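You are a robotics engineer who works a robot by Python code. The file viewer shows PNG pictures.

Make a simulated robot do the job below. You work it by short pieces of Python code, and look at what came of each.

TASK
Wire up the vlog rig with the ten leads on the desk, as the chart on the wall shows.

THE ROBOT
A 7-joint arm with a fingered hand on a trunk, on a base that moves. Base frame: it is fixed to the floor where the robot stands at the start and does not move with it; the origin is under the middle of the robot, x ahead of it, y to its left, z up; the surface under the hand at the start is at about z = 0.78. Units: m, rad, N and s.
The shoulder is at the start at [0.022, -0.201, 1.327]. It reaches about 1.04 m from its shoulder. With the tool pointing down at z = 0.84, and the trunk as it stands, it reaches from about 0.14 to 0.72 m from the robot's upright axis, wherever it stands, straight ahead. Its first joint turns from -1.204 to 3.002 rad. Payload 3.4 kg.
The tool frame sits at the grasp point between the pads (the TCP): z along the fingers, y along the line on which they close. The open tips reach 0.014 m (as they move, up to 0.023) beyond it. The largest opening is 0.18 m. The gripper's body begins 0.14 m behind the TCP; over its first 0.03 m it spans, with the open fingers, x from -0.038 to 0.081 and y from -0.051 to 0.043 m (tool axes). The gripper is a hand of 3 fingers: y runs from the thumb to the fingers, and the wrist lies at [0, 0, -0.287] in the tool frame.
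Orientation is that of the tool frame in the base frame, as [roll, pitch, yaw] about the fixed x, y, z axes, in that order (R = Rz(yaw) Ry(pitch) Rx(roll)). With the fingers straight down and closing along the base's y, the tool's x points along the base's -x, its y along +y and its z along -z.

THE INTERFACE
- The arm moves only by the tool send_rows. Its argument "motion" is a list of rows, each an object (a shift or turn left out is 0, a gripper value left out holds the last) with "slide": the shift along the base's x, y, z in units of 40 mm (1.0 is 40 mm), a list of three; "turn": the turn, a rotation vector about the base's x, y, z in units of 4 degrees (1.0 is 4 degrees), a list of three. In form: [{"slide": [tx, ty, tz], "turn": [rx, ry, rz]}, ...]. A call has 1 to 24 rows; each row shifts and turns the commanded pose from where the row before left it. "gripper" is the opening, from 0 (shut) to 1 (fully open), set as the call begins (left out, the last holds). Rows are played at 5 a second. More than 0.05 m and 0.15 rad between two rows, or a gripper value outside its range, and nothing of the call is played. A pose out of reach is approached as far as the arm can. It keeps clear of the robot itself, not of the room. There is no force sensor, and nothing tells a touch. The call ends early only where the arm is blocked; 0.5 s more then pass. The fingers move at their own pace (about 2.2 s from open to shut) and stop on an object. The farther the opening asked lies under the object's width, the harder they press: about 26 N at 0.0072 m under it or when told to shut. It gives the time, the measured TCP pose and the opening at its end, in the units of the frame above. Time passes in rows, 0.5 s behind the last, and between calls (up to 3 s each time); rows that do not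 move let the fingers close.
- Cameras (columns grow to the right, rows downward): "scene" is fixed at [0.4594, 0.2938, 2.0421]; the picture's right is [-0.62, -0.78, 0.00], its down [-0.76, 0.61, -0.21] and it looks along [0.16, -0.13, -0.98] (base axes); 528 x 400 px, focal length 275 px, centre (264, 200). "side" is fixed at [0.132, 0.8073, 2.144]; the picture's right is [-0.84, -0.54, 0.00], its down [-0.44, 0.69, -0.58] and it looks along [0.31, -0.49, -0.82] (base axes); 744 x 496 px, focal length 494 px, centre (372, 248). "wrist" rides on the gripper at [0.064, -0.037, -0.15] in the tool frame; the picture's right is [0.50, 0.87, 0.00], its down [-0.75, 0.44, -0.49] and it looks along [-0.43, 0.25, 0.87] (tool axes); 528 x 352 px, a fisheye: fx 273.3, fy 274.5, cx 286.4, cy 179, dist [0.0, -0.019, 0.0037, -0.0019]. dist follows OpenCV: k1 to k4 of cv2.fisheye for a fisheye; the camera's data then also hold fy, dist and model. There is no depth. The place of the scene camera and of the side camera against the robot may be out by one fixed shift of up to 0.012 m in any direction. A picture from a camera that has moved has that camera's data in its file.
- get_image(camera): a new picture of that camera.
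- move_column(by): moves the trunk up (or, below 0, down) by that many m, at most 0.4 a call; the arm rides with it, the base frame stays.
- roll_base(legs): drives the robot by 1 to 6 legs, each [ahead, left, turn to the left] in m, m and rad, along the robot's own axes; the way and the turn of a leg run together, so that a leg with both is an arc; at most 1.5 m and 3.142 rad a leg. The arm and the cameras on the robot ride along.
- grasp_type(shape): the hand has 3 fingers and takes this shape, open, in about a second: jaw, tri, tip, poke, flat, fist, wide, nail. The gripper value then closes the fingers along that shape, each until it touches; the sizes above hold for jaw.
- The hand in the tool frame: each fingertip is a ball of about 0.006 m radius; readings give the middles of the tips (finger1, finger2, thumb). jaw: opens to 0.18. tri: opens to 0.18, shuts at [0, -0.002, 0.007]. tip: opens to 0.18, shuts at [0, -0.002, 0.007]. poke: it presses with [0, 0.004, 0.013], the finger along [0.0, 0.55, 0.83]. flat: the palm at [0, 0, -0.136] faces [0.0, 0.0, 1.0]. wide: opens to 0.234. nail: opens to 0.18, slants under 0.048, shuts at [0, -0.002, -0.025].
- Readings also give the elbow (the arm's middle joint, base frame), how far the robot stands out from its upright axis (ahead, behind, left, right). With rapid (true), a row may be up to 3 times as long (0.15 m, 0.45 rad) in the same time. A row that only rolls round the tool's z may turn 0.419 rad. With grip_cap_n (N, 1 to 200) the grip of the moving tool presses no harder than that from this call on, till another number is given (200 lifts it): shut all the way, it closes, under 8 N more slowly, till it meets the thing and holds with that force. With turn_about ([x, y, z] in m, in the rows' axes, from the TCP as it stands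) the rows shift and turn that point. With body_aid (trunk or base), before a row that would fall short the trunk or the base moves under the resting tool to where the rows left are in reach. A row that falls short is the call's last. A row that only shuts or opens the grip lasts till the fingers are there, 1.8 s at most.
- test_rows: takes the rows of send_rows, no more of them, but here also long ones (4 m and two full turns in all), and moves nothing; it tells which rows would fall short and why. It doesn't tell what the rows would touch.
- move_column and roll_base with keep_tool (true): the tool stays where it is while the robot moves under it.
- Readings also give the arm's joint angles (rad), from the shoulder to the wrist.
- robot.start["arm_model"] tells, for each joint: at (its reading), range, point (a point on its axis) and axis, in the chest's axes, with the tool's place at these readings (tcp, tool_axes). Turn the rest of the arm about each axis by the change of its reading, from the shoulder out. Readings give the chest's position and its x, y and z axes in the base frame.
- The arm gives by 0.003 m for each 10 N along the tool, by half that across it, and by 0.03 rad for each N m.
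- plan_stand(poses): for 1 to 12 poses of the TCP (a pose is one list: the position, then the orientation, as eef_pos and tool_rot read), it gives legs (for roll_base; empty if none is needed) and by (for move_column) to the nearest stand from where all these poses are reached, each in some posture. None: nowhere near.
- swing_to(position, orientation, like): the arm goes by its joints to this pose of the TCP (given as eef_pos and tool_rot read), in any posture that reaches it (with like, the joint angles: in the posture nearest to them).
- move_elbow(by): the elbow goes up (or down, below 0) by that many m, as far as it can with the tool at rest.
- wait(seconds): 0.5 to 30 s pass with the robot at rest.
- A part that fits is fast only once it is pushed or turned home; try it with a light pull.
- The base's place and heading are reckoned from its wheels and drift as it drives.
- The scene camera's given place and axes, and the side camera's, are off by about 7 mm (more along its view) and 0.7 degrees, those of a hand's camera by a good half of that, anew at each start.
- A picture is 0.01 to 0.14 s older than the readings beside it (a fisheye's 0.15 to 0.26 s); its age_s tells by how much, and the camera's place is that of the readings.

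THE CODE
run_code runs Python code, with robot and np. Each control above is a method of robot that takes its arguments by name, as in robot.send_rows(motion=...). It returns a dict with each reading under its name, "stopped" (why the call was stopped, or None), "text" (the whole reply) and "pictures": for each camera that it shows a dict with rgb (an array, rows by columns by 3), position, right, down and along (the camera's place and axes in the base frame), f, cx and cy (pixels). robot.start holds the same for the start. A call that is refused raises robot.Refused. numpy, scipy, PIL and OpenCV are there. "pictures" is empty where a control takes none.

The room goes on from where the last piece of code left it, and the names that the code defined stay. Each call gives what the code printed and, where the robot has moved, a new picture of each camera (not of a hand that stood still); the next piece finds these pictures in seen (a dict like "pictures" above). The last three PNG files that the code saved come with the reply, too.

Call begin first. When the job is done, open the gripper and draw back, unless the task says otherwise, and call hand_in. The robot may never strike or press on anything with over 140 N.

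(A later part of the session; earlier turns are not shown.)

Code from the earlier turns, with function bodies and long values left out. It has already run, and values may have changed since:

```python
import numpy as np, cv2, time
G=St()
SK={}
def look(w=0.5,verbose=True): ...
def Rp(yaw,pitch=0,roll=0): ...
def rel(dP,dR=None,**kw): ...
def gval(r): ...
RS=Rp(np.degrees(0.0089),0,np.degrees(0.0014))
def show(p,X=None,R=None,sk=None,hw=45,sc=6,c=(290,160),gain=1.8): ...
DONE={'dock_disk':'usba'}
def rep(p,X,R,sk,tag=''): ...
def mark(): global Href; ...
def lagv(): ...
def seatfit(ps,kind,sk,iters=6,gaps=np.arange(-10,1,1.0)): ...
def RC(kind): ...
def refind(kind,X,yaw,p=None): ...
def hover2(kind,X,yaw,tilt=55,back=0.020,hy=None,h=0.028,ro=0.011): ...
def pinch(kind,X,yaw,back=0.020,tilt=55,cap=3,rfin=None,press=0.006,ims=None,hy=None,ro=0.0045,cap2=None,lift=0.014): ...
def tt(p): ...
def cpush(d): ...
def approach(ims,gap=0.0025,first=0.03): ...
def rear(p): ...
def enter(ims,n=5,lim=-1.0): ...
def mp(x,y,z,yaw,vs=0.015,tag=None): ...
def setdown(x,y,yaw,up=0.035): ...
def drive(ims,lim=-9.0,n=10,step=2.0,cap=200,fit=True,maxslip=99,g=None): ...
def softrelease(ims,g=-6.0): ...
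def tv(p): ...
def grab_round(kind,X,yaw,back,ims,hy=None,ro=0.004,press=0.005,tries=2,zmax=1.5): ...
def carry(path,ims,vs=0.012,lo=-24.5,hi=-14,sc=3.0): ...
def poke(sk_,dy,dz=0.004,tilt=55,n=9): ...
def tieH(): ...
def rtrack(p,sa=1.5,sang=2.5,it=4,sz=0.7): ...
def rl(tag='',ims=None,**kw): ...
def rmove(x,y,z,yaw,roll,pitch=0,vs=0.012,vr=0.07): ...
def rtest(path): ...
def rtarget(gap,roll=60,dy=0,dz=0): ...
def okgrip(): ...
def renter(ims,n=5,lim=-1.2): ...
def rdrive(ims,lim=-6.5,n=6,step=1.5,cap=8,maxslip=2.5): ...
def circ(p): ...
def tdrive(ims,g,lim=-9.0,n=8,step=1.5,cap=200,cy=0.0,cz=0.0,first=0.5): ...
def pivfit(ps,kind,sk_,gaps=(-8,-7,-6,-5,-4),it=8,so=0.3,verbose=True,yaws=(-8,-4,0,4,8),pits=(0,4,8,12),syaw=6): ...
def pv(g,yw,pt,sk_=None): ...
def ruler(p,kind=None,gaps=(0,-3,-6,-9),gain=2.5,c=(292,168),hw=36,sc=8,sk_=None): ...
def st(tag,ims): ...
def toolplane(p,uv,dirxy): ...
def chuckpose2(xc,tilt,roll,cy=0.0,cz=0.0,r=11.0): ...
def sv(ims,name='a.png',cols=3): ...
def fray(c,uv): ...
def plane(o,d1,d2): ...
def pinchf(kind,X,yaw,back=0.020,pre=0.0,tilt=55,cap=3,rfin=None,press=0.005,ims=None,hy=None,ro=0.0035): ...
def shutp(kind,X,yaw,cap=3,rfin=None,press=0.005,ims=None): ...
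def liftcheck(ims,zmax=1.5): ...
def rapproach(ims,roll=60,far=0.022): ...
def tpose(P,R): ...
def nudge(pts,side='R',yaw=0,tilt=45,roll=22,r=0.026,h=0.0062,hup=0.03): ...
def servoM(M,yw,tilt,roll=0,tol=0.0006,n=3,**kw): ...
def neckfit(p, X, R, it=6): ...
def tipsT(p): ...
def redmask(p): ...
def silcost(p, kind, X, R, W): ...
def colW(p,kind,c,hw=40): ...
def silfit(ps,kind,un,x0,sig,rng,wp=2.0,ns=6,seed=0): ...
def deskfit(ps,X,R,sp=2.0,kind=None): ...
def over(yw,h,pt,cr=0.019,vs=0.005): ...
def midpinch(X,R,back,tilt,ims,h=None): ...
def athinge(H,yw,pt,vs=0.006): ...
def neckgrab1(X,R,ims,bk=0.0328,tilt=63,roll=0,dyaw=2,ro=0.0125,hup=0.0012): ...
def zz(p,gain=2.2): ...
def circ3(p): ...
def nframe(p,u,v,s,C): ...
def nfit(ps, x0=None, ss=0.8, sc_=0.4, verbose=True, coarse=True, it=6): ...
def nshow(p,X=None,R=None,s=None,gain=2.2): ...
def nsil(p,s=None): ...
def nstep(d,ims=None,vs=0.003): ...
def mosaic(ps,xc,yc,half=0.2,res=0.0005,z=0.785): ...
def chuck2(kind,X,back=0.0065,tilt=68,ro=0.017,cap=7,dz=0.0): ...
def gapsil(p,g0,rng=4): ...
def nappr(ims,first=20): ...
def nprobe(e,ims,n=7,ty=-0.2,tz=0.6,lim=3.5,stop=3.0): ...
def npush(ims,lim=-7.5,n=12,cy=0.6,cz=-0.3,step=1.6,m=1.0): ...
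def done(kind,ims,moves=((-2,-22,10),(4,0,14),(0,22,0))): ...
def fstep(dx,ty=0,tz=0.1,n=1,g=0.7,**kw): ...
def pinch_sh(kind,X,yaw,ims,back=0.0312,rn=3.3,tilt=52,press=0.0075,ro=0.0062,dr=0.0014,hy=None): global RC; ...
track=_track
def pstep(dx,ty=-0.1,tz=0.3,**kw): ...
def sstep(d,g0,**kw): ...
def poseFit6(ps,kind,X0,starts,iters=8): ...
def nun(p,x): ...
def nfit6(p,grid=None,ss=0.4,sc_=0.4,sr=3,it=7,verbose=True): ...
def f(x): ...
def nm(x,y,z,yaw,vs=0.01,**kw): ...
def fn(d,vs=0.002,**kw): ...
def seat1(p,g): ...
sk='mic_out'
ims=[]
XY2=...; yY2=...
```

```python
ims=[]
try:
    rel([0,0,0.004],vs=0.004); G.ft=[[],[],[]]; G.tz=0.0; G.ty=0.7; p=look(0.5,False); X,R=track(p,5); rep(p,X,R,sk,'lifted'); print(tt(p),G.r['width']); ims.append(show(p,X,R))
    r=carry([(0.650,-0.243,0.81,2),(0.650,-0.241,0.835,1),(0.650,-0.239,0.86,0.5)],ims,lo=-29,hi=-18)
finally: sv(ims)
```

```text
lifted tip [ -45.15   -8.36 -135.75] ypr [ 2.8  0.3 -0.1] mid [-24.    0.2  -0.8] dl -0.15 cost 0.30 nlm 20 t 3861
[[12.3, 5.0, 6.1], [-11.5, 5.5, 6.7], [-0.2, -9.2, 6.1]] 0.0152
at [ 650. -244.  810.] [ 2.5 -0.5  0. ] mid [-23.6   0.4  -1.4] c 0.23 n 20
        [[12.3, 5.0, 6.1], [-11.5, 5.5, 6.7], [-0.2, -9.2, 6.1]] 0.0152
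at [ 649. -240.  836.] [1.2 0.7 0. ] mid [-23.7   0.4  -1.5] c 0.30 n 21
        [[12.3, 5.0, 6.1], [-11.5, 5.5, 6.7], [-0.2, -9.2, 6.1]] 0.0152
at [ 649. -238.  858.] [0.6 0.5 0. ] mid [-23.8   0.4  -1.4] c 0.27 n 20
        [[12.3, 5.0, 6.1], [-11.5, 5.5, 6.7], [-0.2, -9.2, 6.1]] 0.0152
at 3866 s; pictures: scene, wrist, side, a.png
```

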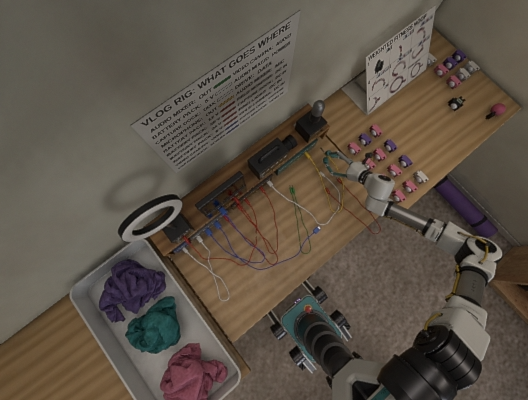

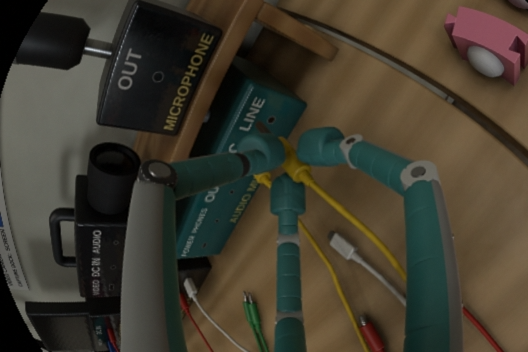

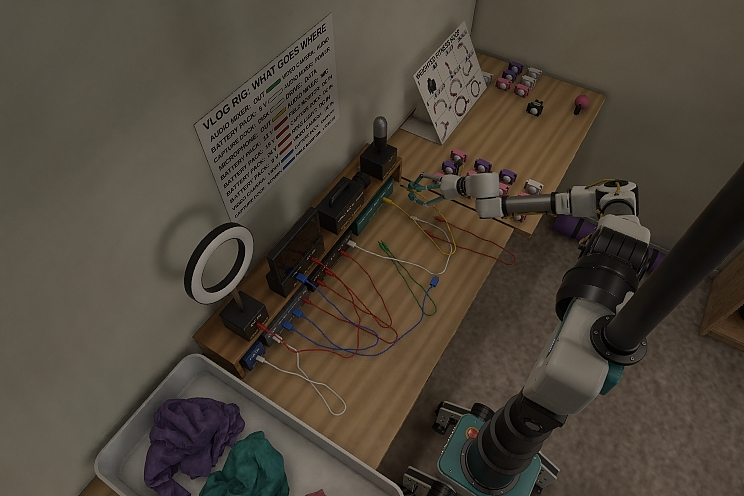

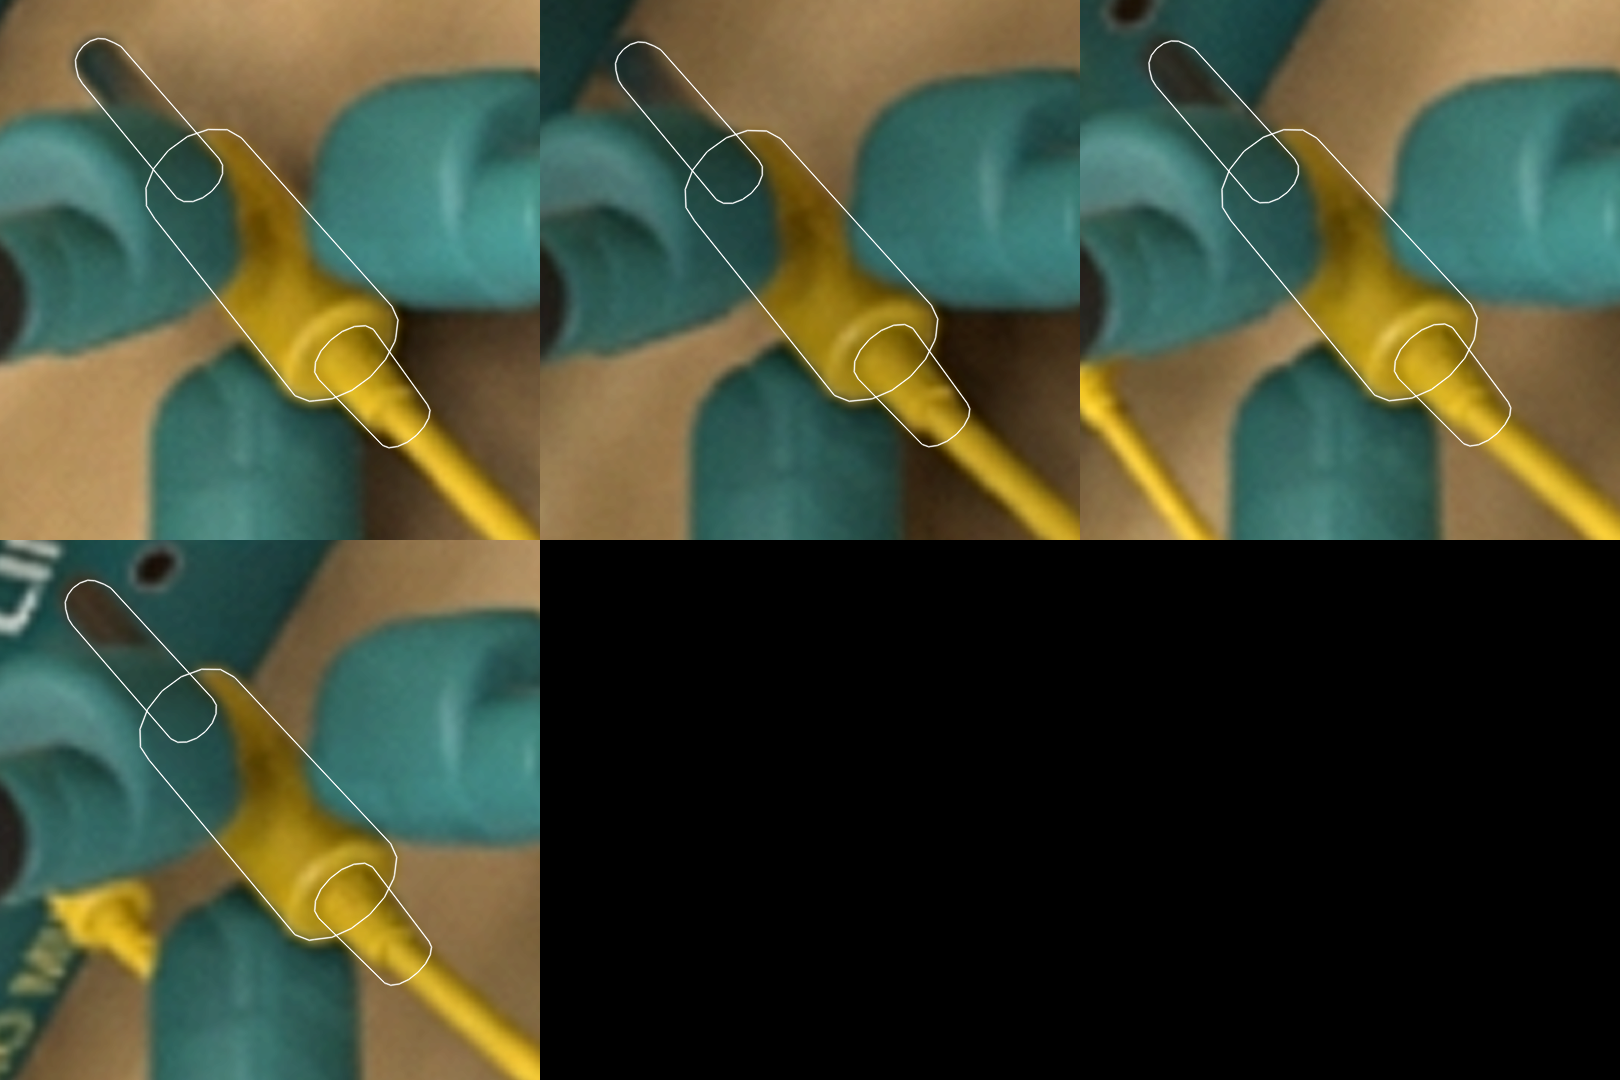

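```python
ims=[]
try:
    r=carry([(0.650,-0.238,0.885,0.5),(0.650,-0.238,0.91,0.5),(0.652,-0.2378,0.931,0.5),(0.672,-0.2376,0.931,0.5)],ims,lo=-29,hi=-18)
    if r is not None:
        mark(); p,X,R=approach(ims,first=0)
        ims+=[show(p,X,R,sk,c=(268,128),hw=20,sc=13,gain=5)]
finally: sv(ims)
```

```text
at [ 649. -240.  887.] [ 0.4  0.3 -0. ] mid [-23.6   0.5  -1.7] c 0.32 n 20
        [[12.3, 5.0, 6.1], [-11.5, 5.5, 6.7], [-0.2, -9.2, 6.1]] 0.0152
at [ 651. -237.  911.] [-0.1  2.2  0. ] mid [-24.1   0.2  -1.5] c 0.29 n 16
        [[12.3, 5.0, 6.1], [-11.5, 5.5, 6.7], [-0.2, -9.2, 6.1]] 0.0152
at [ 654. -239.  933.] [0.  1.3 0. ] mid [-24.2   0.4  -1.6] c 0.28 n 16
        [[12.3, 5.0, 6.1], [-11.5, 5.5, 6.7], [-0.2, -9.2, 6.1]] 0.0152
at [ 671. -236.  931.] [0.7 1.1 0. ] mid [-24.4   0.3  -1.2] c 0.40 n 13
        [[12.3, 5.0, 6.1], [-11.5, 5.5, 6.7], [-0.2, -9.2, 6.1]] 0.0152
8 tip [-7.06  1.   -3.18] ypr [ 0.6 -1.7 -0.1] mid [-24.4   0.2  -0.8] oc [-10.1  -0.4  -0.2   4.5] lag [17.7 -0.8 -0.5] c 0.28 n 9 t 3874
3 tip [-3.84 -0.32  1.55] ypr [ 0.2  1.1 -0.1] mid [-24.5   0.2  -1. ] oc [-2.3  0.3  0.2 -2.2] lag [16.8 -1.4 -0.2] c 0.26 n 10 t 3876
al tip [-3.13 -1.01  0.29] ypr [ 0.2  0.7 -0.1] mid [-24.4   0.3  -0.9] oc [-2.4 -0.7 -0.3 -1. ] lag [17.5 -2.3  0.1] c 0.28 n 10 t 3877
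al tip [-2.48  0.25 -0.29] ypr [ 0.5  0.6 -0.1] mid [-24.4   0.3  -1. ] oc [-2.9  0.1  0.   0.5] lag [18.3 -1.9 -0.2] c 0.25 n 9 t 3879
at 3879 s; pictures: scene, wrist, side, a.png
```

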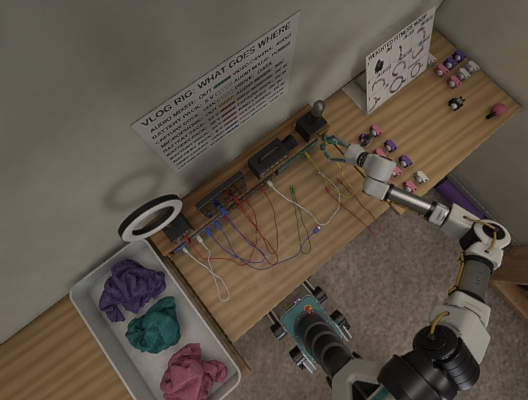

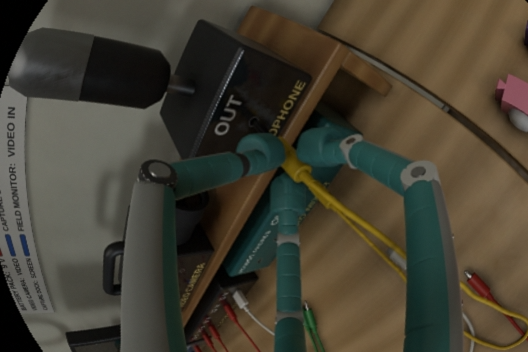

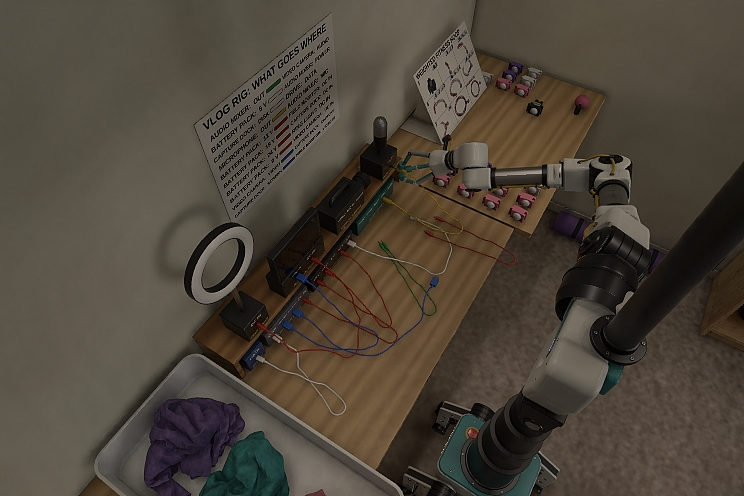

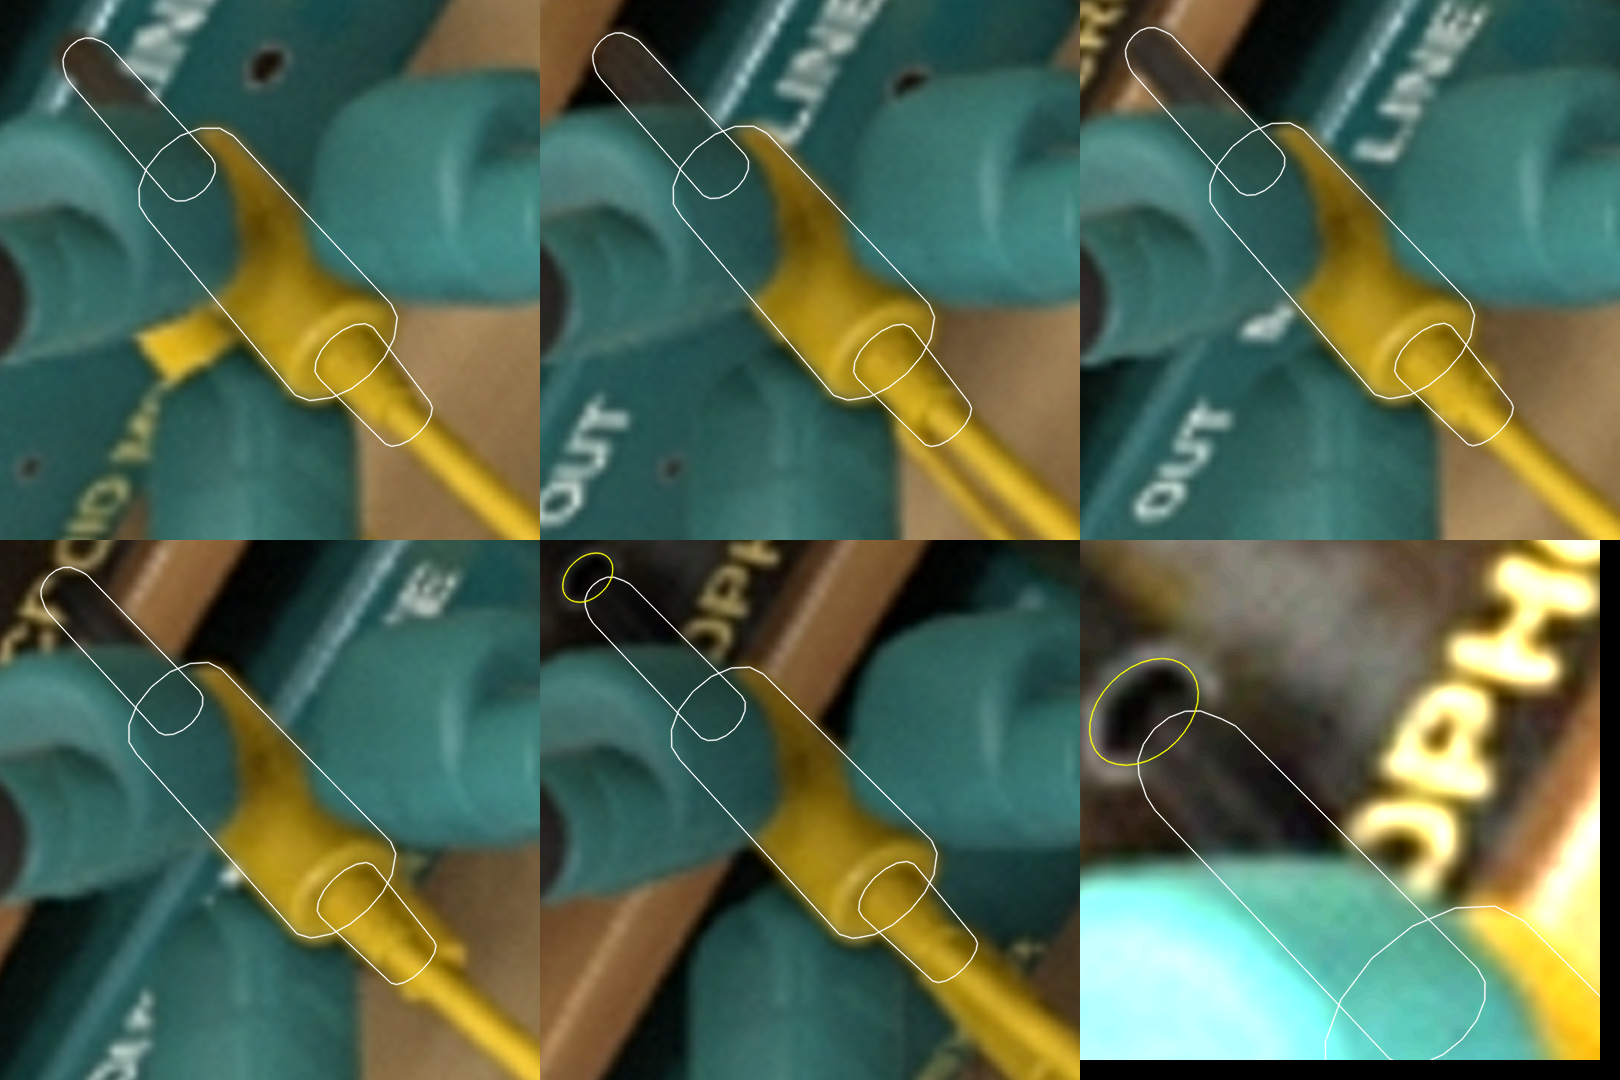

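```python
ims=[]
try:
    p,X,R=enter(ims,n=6)
    ims+=[show(p,None,None,None,c=(264,128),hw=20,sc=13,gain=5)]
finally: sv(ims)
```

```text
in tip [-0.17 -0.24  1.21] ypr [ 0.   1.5 -0.1] mid [-24.4   0.3  -1. ] oc [ 1.   0.3  0.1 -1.7] lag [0.2 0.1 0.4] c 0.34 n 11 t 3880
      rear [-52.7  -0.3  -0.2] [-51.5   0.3  -1.3]
in tip [ 1.12 -0.31  2.33] ypr [-0.2  2.4 -0.1] mid [-24.5   0.2  -0.9] oc [ 3.4  0.7  0.3 -3.2] lag [ 0.1 -0.   0.7] c 0.28 n 10 t 3881
      rear [-51.5  -0.2   0.2] [-49.1   0.8  -1.9]
in tip [2.23 0.23 1.33] ypr [ 0.4  1.  -0.1] mid [-24.4   0.3  -0.9] oc [ 3.3  0.7  0.3 -1.5] lag [ 0.1 -0.1  1.1] c 0.29 n 10 t 3882
      rear [-50.3  -0.2   0.5] [-49.2   0.3  -0.6]
in tip [2.54 0.21 1.07] ypr [-0.3  1.6 -0.1] mid [-24.4   0.3  -0.8] oc [ 3.4  0.6  0.3 -1.2] lag [-0.8  0.4  0.7] c 0.33 n 10 t 3883
      rear [-50.    0.4  -0.2] [-49.1   0.8  -1.2]
in tip [3.37 0.42 0.25] ypr [ 0.1  1.2 -0.1] mid [-24.2   0.3  -0.8] oc [ 3.4  0.4  0.2 -0.1] lag [-1.   0.6  0.1] c 0.30 n 12 t 3885
      rear [-49.    0.3  -0.7] [-49.1   0.3  -0.9]
in tip [ 4.83 -0.11  1.15] ypr [ 0.1  1.8 -0.1] mid [-24.5   0.2  -0.7] oc [ 5.9  0.4  0.2 -1.5] lag [-0.9  0.2  0.2] c 0.32 n 12 t 3886
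      rear [-47.8  -0.3  -0.2] [-46.6   0.2  -1.5]
at 3886 s; pictures: scene, wrist, side, a.png
```

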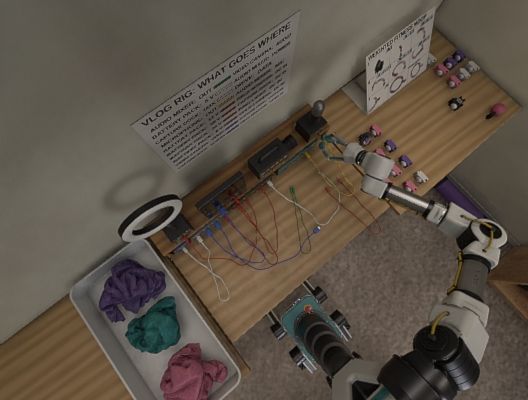

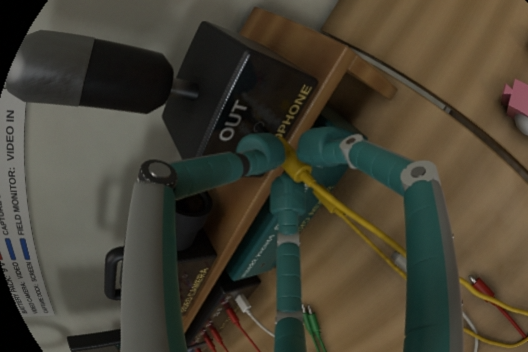

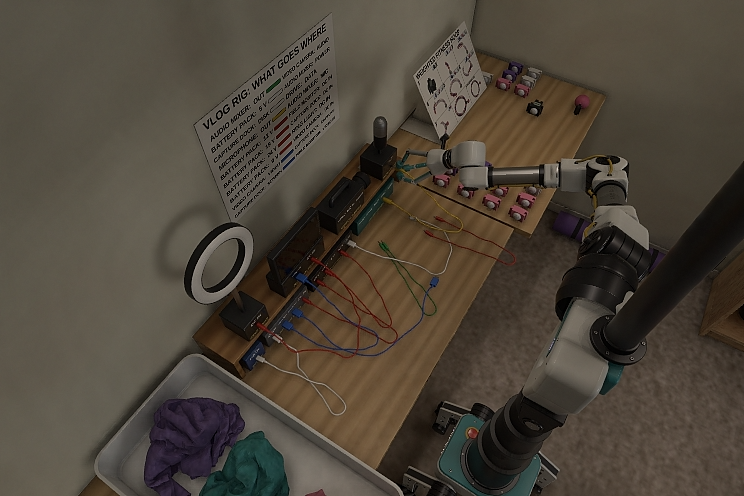

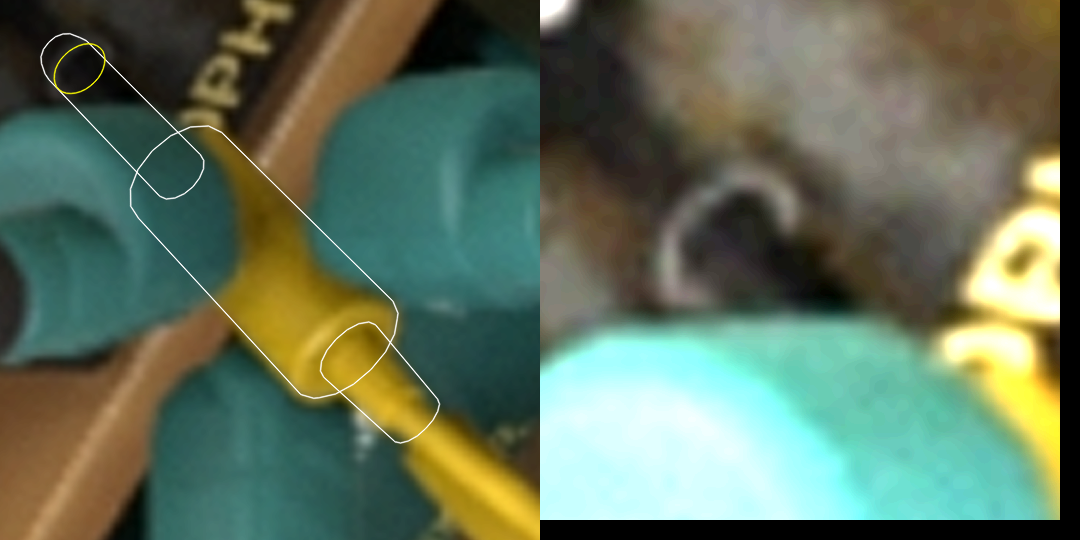

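```python
ims=[]
try:
    p,X,R=drive(ims,lim=-5,n=7,step=1.8,cap=3,maxslip=2)
finally: sv(ims)
```

```text
dr rear [-46.5  -0.2  -0. ] lag [-0.6  0.   0.2] thumb -37.6 gap -22.0 slip -0.1 oc [ 7.4  0.3 -1.8] ypr [-0.1  1.7 -0.1] c 0.32 fz [-0.7 -1.3] w 0.0152
dr rear [-45.6  -0.2   0.4] lag [-1.6  0.1  0.6] thumb -36.7 gap -21.4 slip 0.2 oc [ 7.7  0.2 -1.3] ypr [ 0.   1.  -0.1] c 0.33 fz [-0.2 -1.8] w 0.0152
dr rear [-43.9   0.2   0.4] lag [-1.7  0.6  1. ] thumb -35.0 gap -20.9 slip 1.3 oc [ 8.6  0.  -1.8] ypr [-0.7  1.1 -0.1] c 0.29 fz [-0.8 -1.8] w 0.0152
dr rear [-42.8  -0.4   0.2] lag [-2.4  0.4  1.1] thumb -33.9 gap -20.5 slip 2.0 oc [ 7.  -0.2  1. ] ypr [ 0.6 -0.6 -0.1] c 0.30 fz [-1.  -2.1] w 0.0152
at 3890 s; pictures: scene, wrist, side, a.png
```

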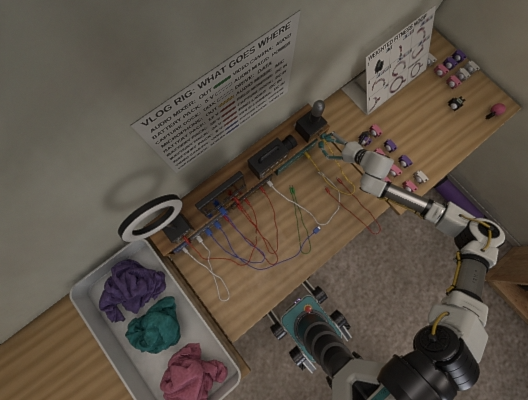

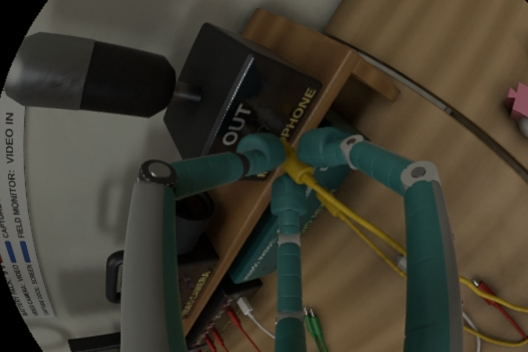

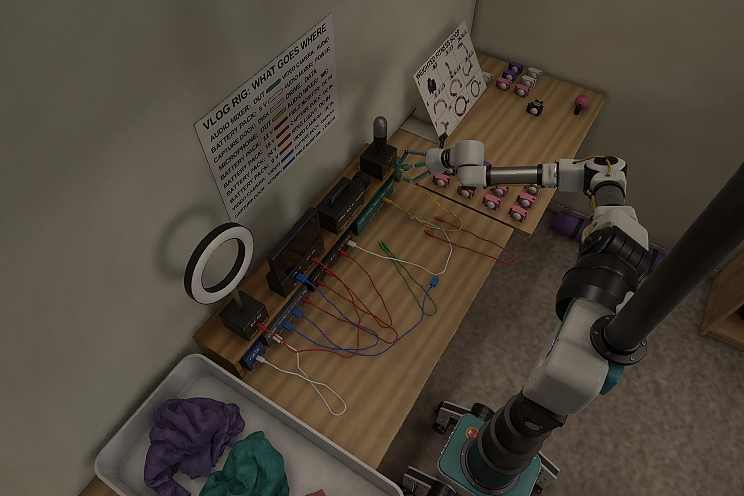

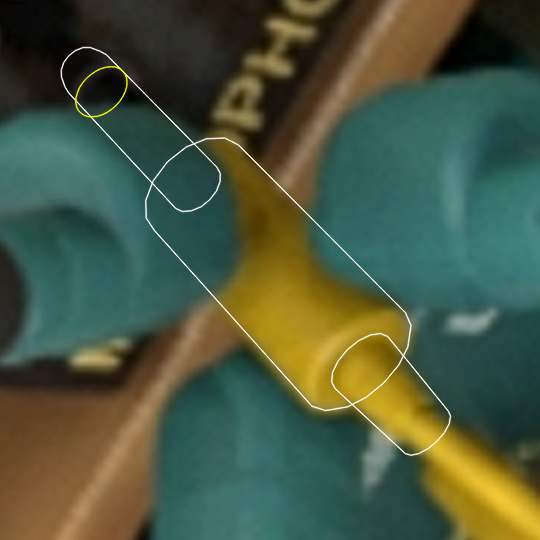

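```python
ims=[]
try:
    p,X,R=drive(ims,lim=-7,n=8,step=1.8,cap=8,maxslip=5.5)
finally: sv(ims)
```

```text
dr rear [-42.   -0.3  -0.1] lag [-2.6  0.2  0.9] thumb -36.1 gap -20.7 slip 3.0 oc [ 7.5 -0.1  0. ] ypr [ 0.3  0.2 -0.1] c 0.28 fz [-0.8 -0.1] w 0.0154
dr rear [-40.9  -0.4   0.2] lag [-3.2  0.1  1.2] thumb -33.8 gap -19.9 slip 3.3 oc [ 8.3 -0.   0.1] ypr [ 0.7  0.1 -0.1] c 0.31 fz [-1.8 -1.1] w 0.0134
dr rear [-40.1  -0.   -0.3] lag [-4.2  0.4  0.8] thumb -32.9 gap -20.3 slip 4.6 oc [ 7.9  0.  -0. ] ypr [ 0.5  0.8 -0.1] c 0.30 fz [-2.4 -2.1] w 0.0143
dr rear [-38.7  -0.3   0.4] lag [-4.6  0.3  1.3] thumb -31.5 gap -20.6 slip 6.3 oc [6.2 0.1 1.9] ypr [ 1.8 -1.6 -0.1] c 0.26 fz [-2.5 -1.4] w 0.0141
at 3895 s; pictures: scene, wrist, side, a.png
```

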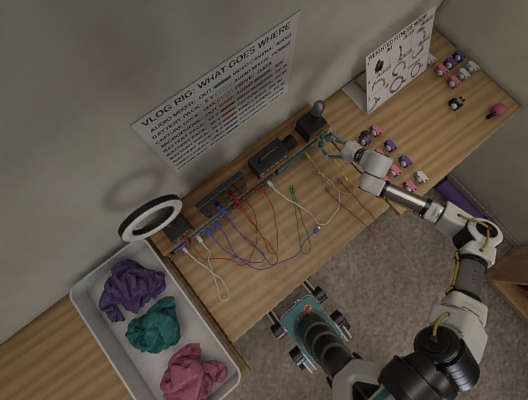

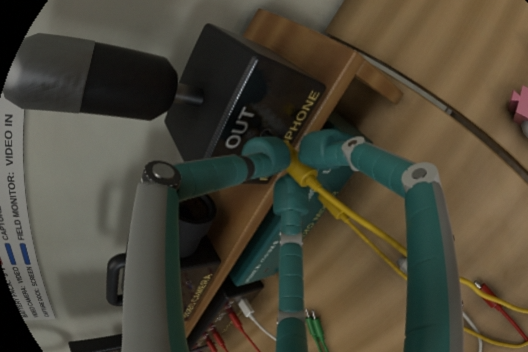

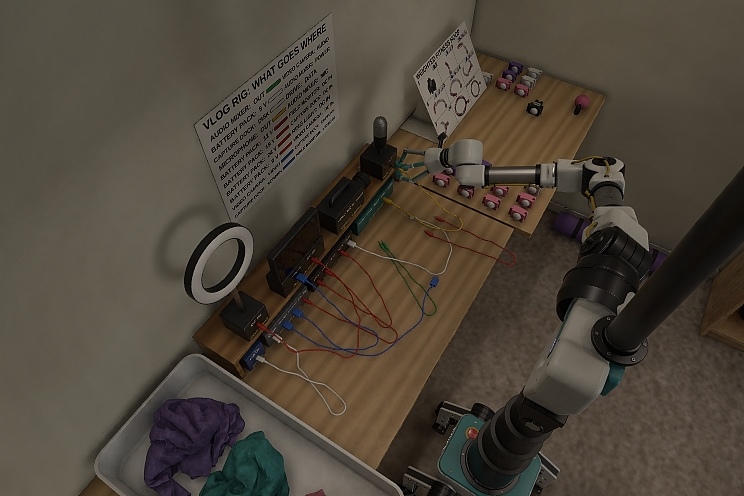

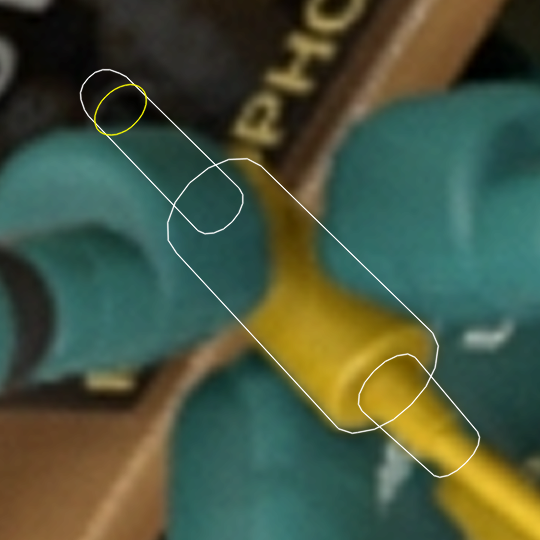

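```python
ims=[]
try:
    l=lagv(); rel(RS@np.array([l[0]*0.5,0,0])*1e-3,vs=0.003); p=look(0.5,False); print(np.round(rear(p),1),np.round(lagv(),1),tt(p))
    p,X,R=drive(ims,lim=-8,n=6,step=1.8,cap=15,maxslip=10)
    print(tt(p))
finally: sv(ims)
```

```text
[-38.3  -0.3  -0. ] [-2.   0.3  0.8] [[10.2, 5.5, 6.4], [-10.9, 6.4, 6.1], [0.4, -7.8, 6.8]]
dr rear [-38.3  -0.3  -0.1] lag [-2.9  0.1  0.8] thumb -32.7 gap -19.8 slip 5.9 oc [5.7 0.2 3.8] ypr [ 2.8 -2.9 -0.1] c 0.33 fz [-0.9 -1.7] w 0.0156
dr rear [-37.2  -0.1  -0.1] lag [-3.6  0.3  0.7] thumb -31.7 gap -19.1 slip 6.2 oc [5.4 0.4 5.3] ypr [ 3.3 -3.8 -0.1] c 0.30 fz [-2.5 -1.9] w 0.0146
dr rear [-36.5   0.    0. ] lag [-4.7  0.5  0.8] thumb -30.8 gap -18.6 slip 6.5 oc [5.8 0.4 5.4] ypr [ 3.1 -3.8 -0.1] c 0.28 fz [-1.4 -1.9] w 0.0145
dr rear [-35.3  -0.2   0.1] lag [-5.3  0.6  0.8] thumb -29.6 gap -19.0 slip 8.1 oc [5.  0.2 6. ] ypr [ 3.6 -4.5 -0.1] c 0.29 fz [-1.4 -1.8] w 0.0149
dr rear [-32.1  -1.1   1.2] lag [-3.9 -0.2  2. ] thumb -27.5 gap -15.7 slip 7.9 oc [10.5  0.3  2.9] ypr [ 3.5 -3.4 -0.1] c 0.31 fz [-1.2 -1.4] w 0.0155
dr rear [-31.7  -1.1   0.9] lag [-5.3 -0.8  2.7] thumb -25.0 gap -15.1 slip 7.8 oc [11.8  0.3  1.9] ypr [ 3.1 -2.2 -0.1] c 0.25 fz [-1.5 -1.2] w 0.0152
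[[10.7, 7.3, 6.1], [-10.2, 7.1, 5.9], [-0.4, -6.1, 5.7]]
at 3904 s; pictures: scene, wrist, side, a.png
```

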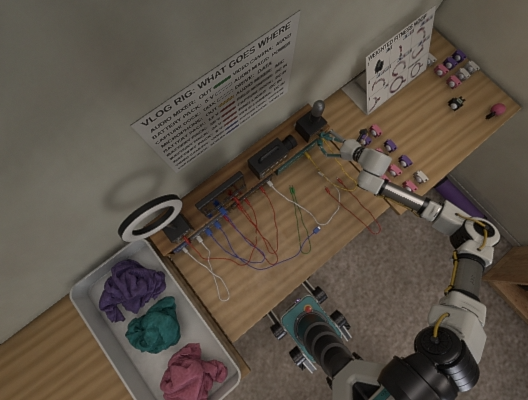

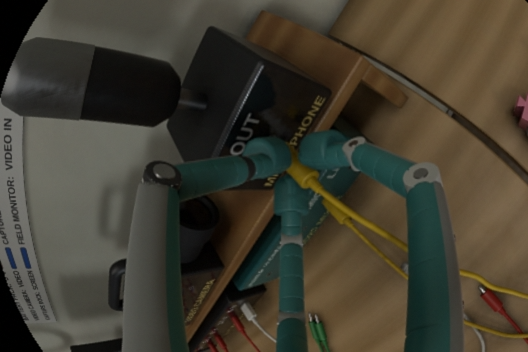

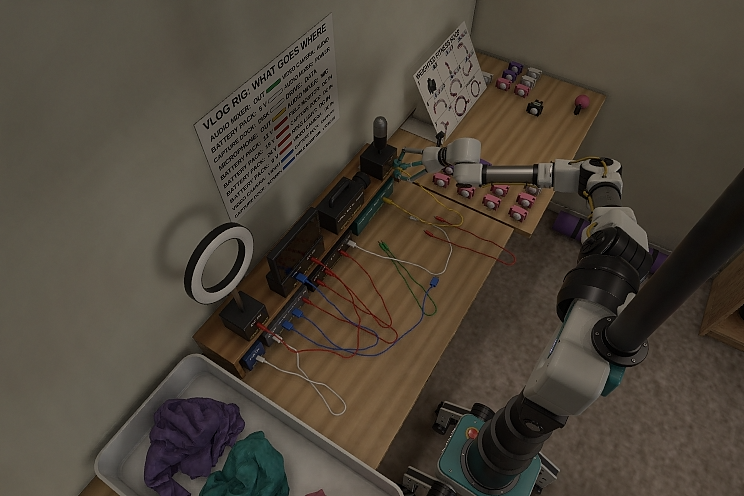

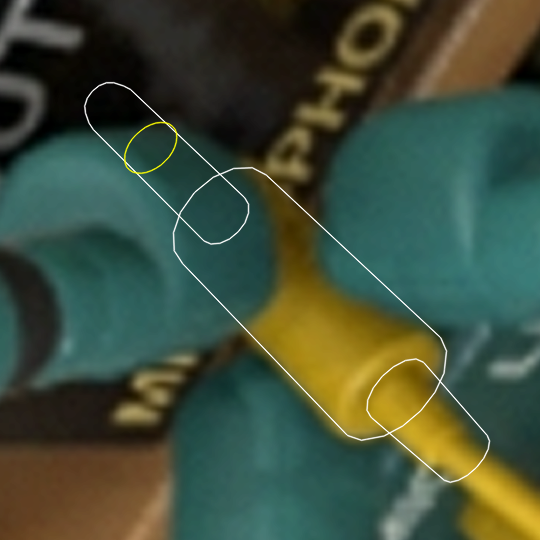

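```python
ims=[]
try:
    p,X,R=softrelease(ims,g=-16.0)
    rel(RS@np.array([-8,0,5])*1e-3,vs=0.006,gripper=gval(RC('jack')+0.006)); p=look(0.5,False)
    x,(m_,X,R)=seatfit([p],'jack',sk,8,gaps=np.arange(-21,-12,1.0)); ims.append(show(p,X,R,sk)); X0=X.copy()
    print('neck',np.round((X-R[:,0]*0.0386-SK[sk])@RS*1e3,1))
finally: sv(ims)
```

```text
w 0.0208
mic_out body front (gap,y,z) [-14.1   -0.24   0.19] ypr [-0.   1.6 -0. ] dl 0.18 cost 0.35
col 1.0
mic_out body front (gap,y,z) [-12.82  -0.07  -0.43] ypr [ 0.1  0.1 -0. ] dl 0.16 cost 0.27
neck [-51.4  -0.1  -0.5]
at 3909 s; pictures: scene, wrist, side, a.png
```

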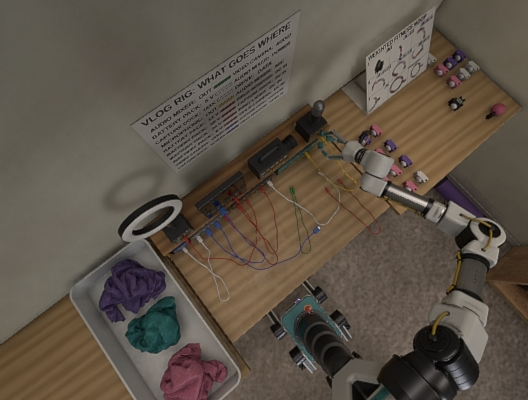

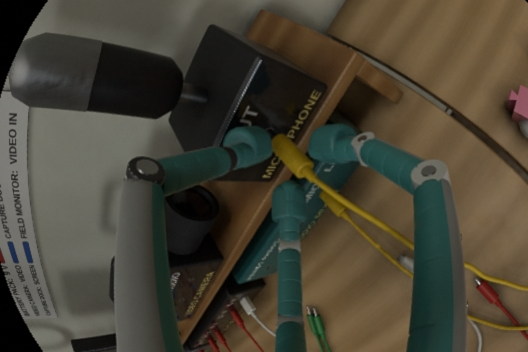

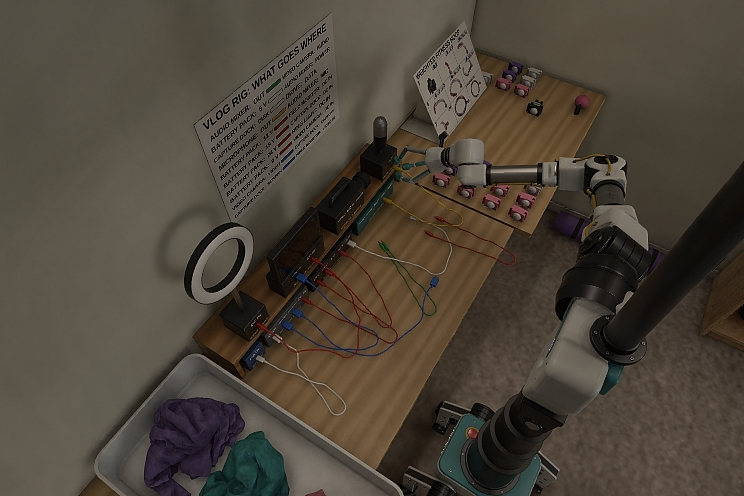

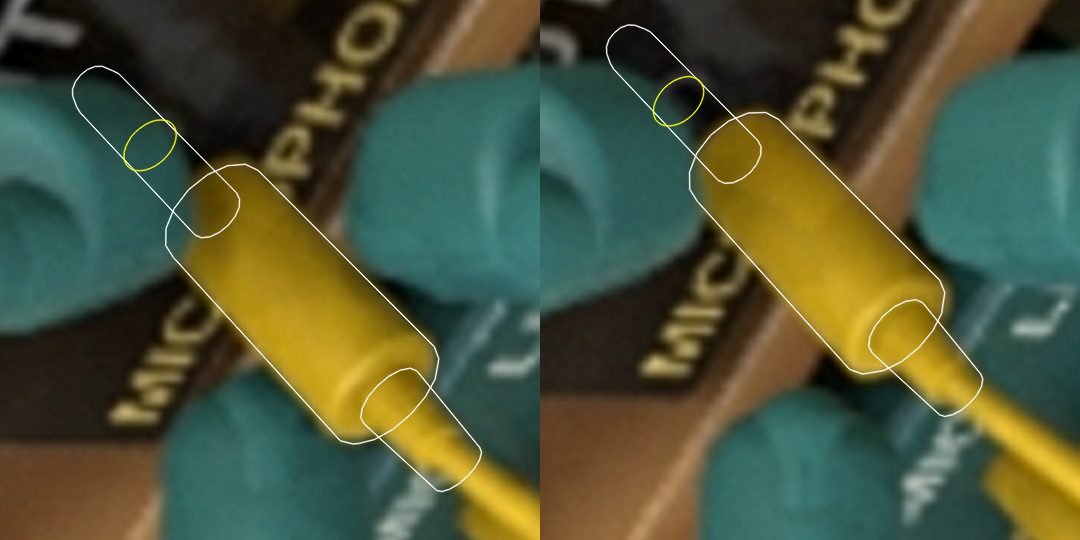

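```python
ims=[]
X0=SK[sk]+RS@np.array([-14,-0.3,-0.5])*1e-3
p=chuck2('jack',X0,back=0.007,dz=-0.0015,tilt=70,ro=0.016)
ims.append(nshow(p,None,None,sk,gain=3)); t=np.array(tipsT(p))
if t[2,1]<-6 and G.r['width']>0.003:
    p=npush(ims,lim=-8.5,n=18,cy=0.4,cz=0.0,step=1.7)
sv(ims[:1]+ims[-2:])
```

```text
chuck cen [-52.    0.6  -1.6] w 0.002 [[5.9, 3.2, 8.2], [-6.2, 2.9, 7.6], [-0.0, -8.4, 8.0]]
at 3917 s; pictures: scene, wrist, side, a.png
```

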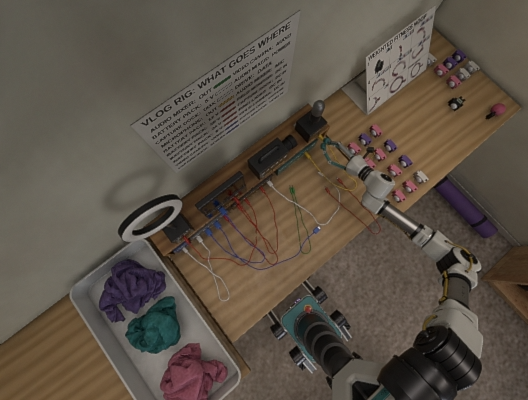

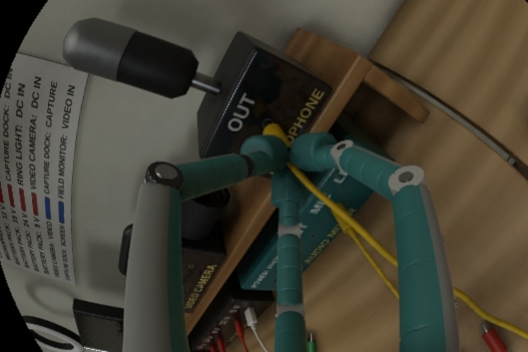

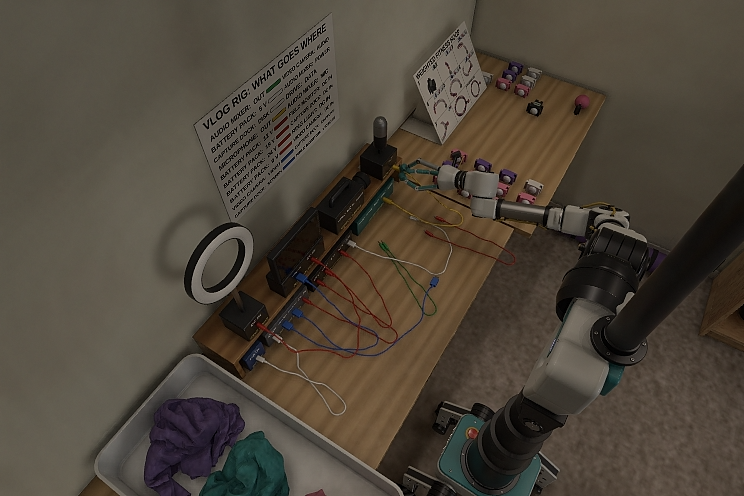

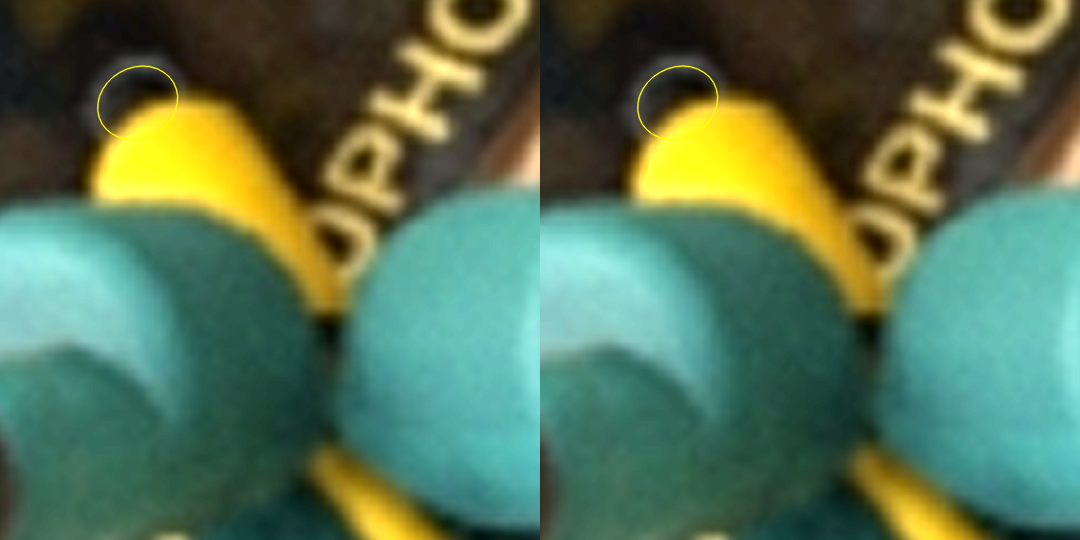

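```python
ims=[]
p=cpush([0,-0.1,1.0]); print(tipsT(p))
p=npush(ims,lim=-8.5,n=19,cy=0.4,cz=0.0,step=1.7)
sv(ims[:1]+ims[-2:])
```

```text
[ 0.  -0.1  1. ] cen [-51.6   0.2  -0.5] lag [ 0.4 -0.4  0.1] w 0.0022
[[5.9, 3.2, 8.2], [-6.2, 2.9, 7.6], [0.0, -8.4, 8.0]]
[0.8 0.1 0.3] cen [-50.9  -0.5   0.2] lag [ 0.3 -1.2  0.5] w 0.0023
[ 1.7  0.6 -0.1] cen [-50.6   0.5  -1. ] lag [-0.4 -1.2  0.4] w 0.0024
[ 1.7 -0.   0.6] cen [-50.6   0.8  -0.6] lag [-1.7 -0.7  0.1] w 0.0024
[ 1.7 -0.3  0.4] cen [-49.6   0.3   0.3] lag [-2.4 -0.9  0.7] w 0.0026
[ 1.7  0.  -0.2] cen [-47.2   0.4  -0.1] lag [-1.7 -0.9  0.4] w 0.0026
[ 1.7 -0.   0.1] cen [-45.8   0.3   0.1] lag [-1.9 -1.   0.5] w 0.0026
[ 1.7  0.1 -0. ] cen [-44.2   0.3  -0. ] lag [-2.  -1.   0.5] w 0.0026
[1.7 0.1 0. ] cen [-42.2   0.7  -0. ] lag [-1.8 -0.7  0.5] w 0.0026
[ 1.7 -0.2  0. ] cen [-41.    0.5  -0.1] lag [-2.3 -0.7  0.3] w 0.0026
[ 1.7 -0.1  0.1] cen [-39.3   0.3   0. ] lag [-2.3 -0.8  0.4] w 0.0026
[ 1.7  0.1 -0. ] cen [-39.    0.3   0.3] lag [-3.7 -1.   0.7] w 0.003
[ 1.7  0.1 -0.2] cen [-39.    0.4  -0. ] lag [-5.2 -1.   1. ] w 0.003
[1.7 0.  0. ] cen [-38.3   0.   -0.3] lag [-6.3 -0.9  1.3] w 0.0033
[1.7 0.2 0.2] cen [-38.    0.7  -0.4] lag [-7.2 -1.1  1.7] w 0.0036
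[ 1.7 -0.2  0.3] cen [-37.8   0.4  -0.1] lag [-8.3 -0.8  1.9] w 0.0042
[ 1.7 -0.   0.1] cen [-37.5  -0.2  -0.6] lag [-9.4 -0.8  2.5] w 0.0044
[[7.0, 7.7, 8.6], [-5.8, 7.3, 8.5], [-0.4, -3.9, 4.1]]
at 3935 s; pictures: scene, wrist, side, a.png
```

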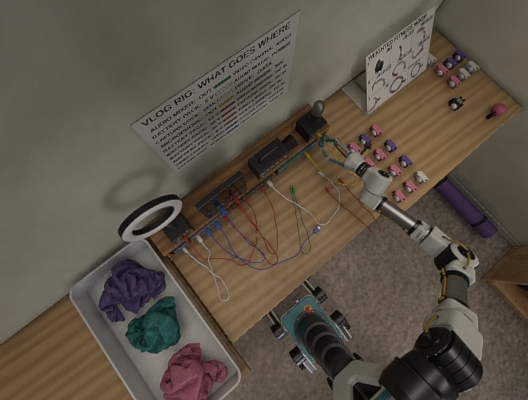

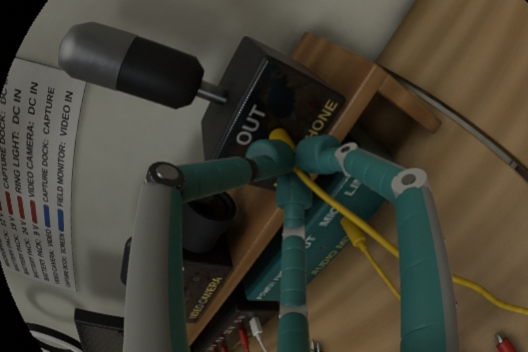

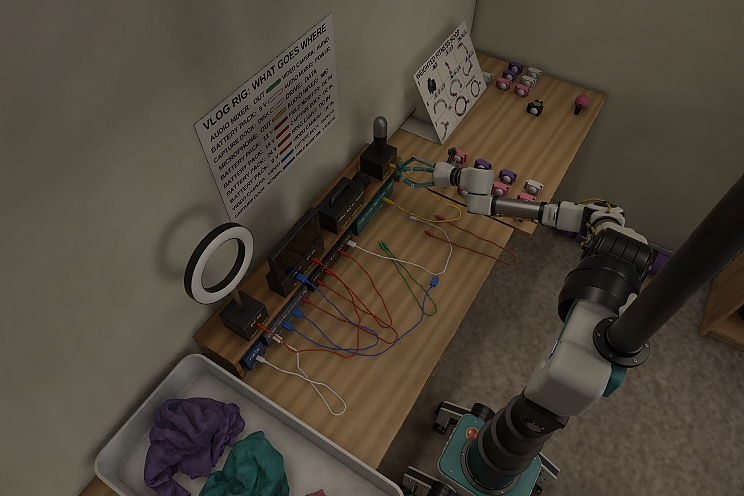

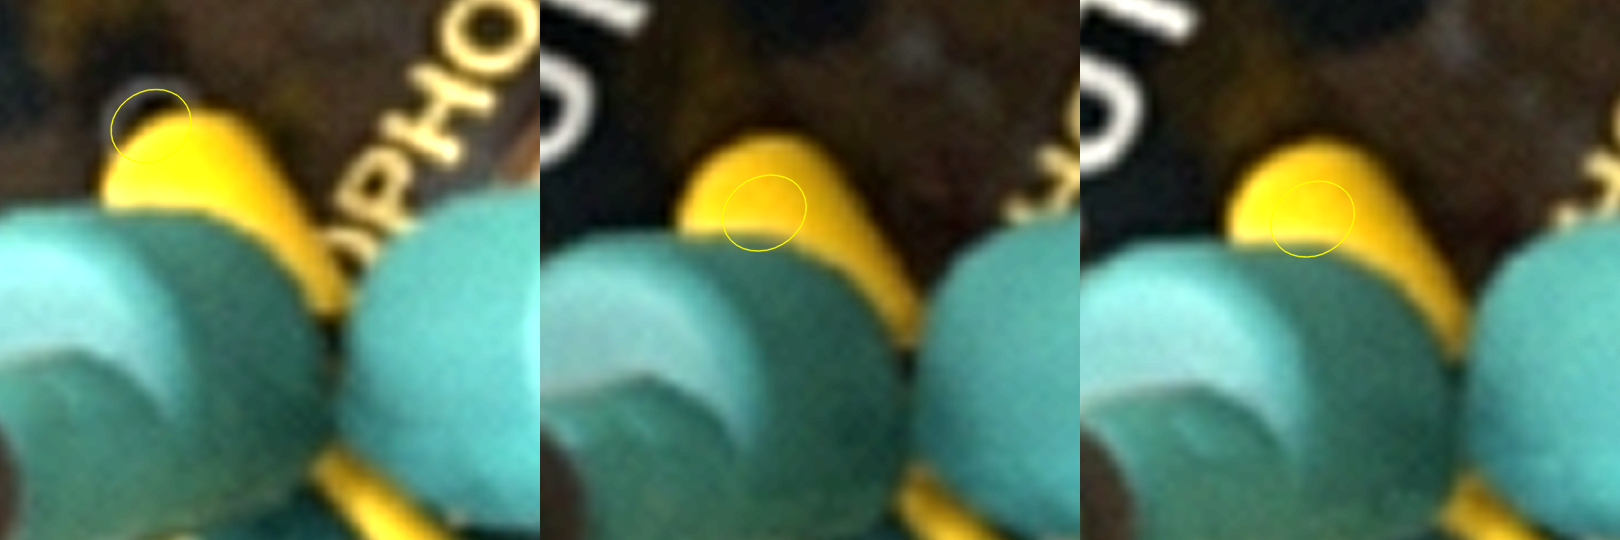

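```python
ims=[]; x=done('jack',ims); sv(ims); print(len(DONE))
```

```text
[-9.4 -0.7  2.3] cen [-38.1   0.2   0.1] lag [-1.2 -0.1 -0.5] w 0.0035
mic_out body front (gap,y,z) [-0.74  0.    0.68] ypr [0.9 0.1 0. ] dl 0.13 cost 0.32
14
at 3945 s; pictures: scene, wrist, side, a.png
```

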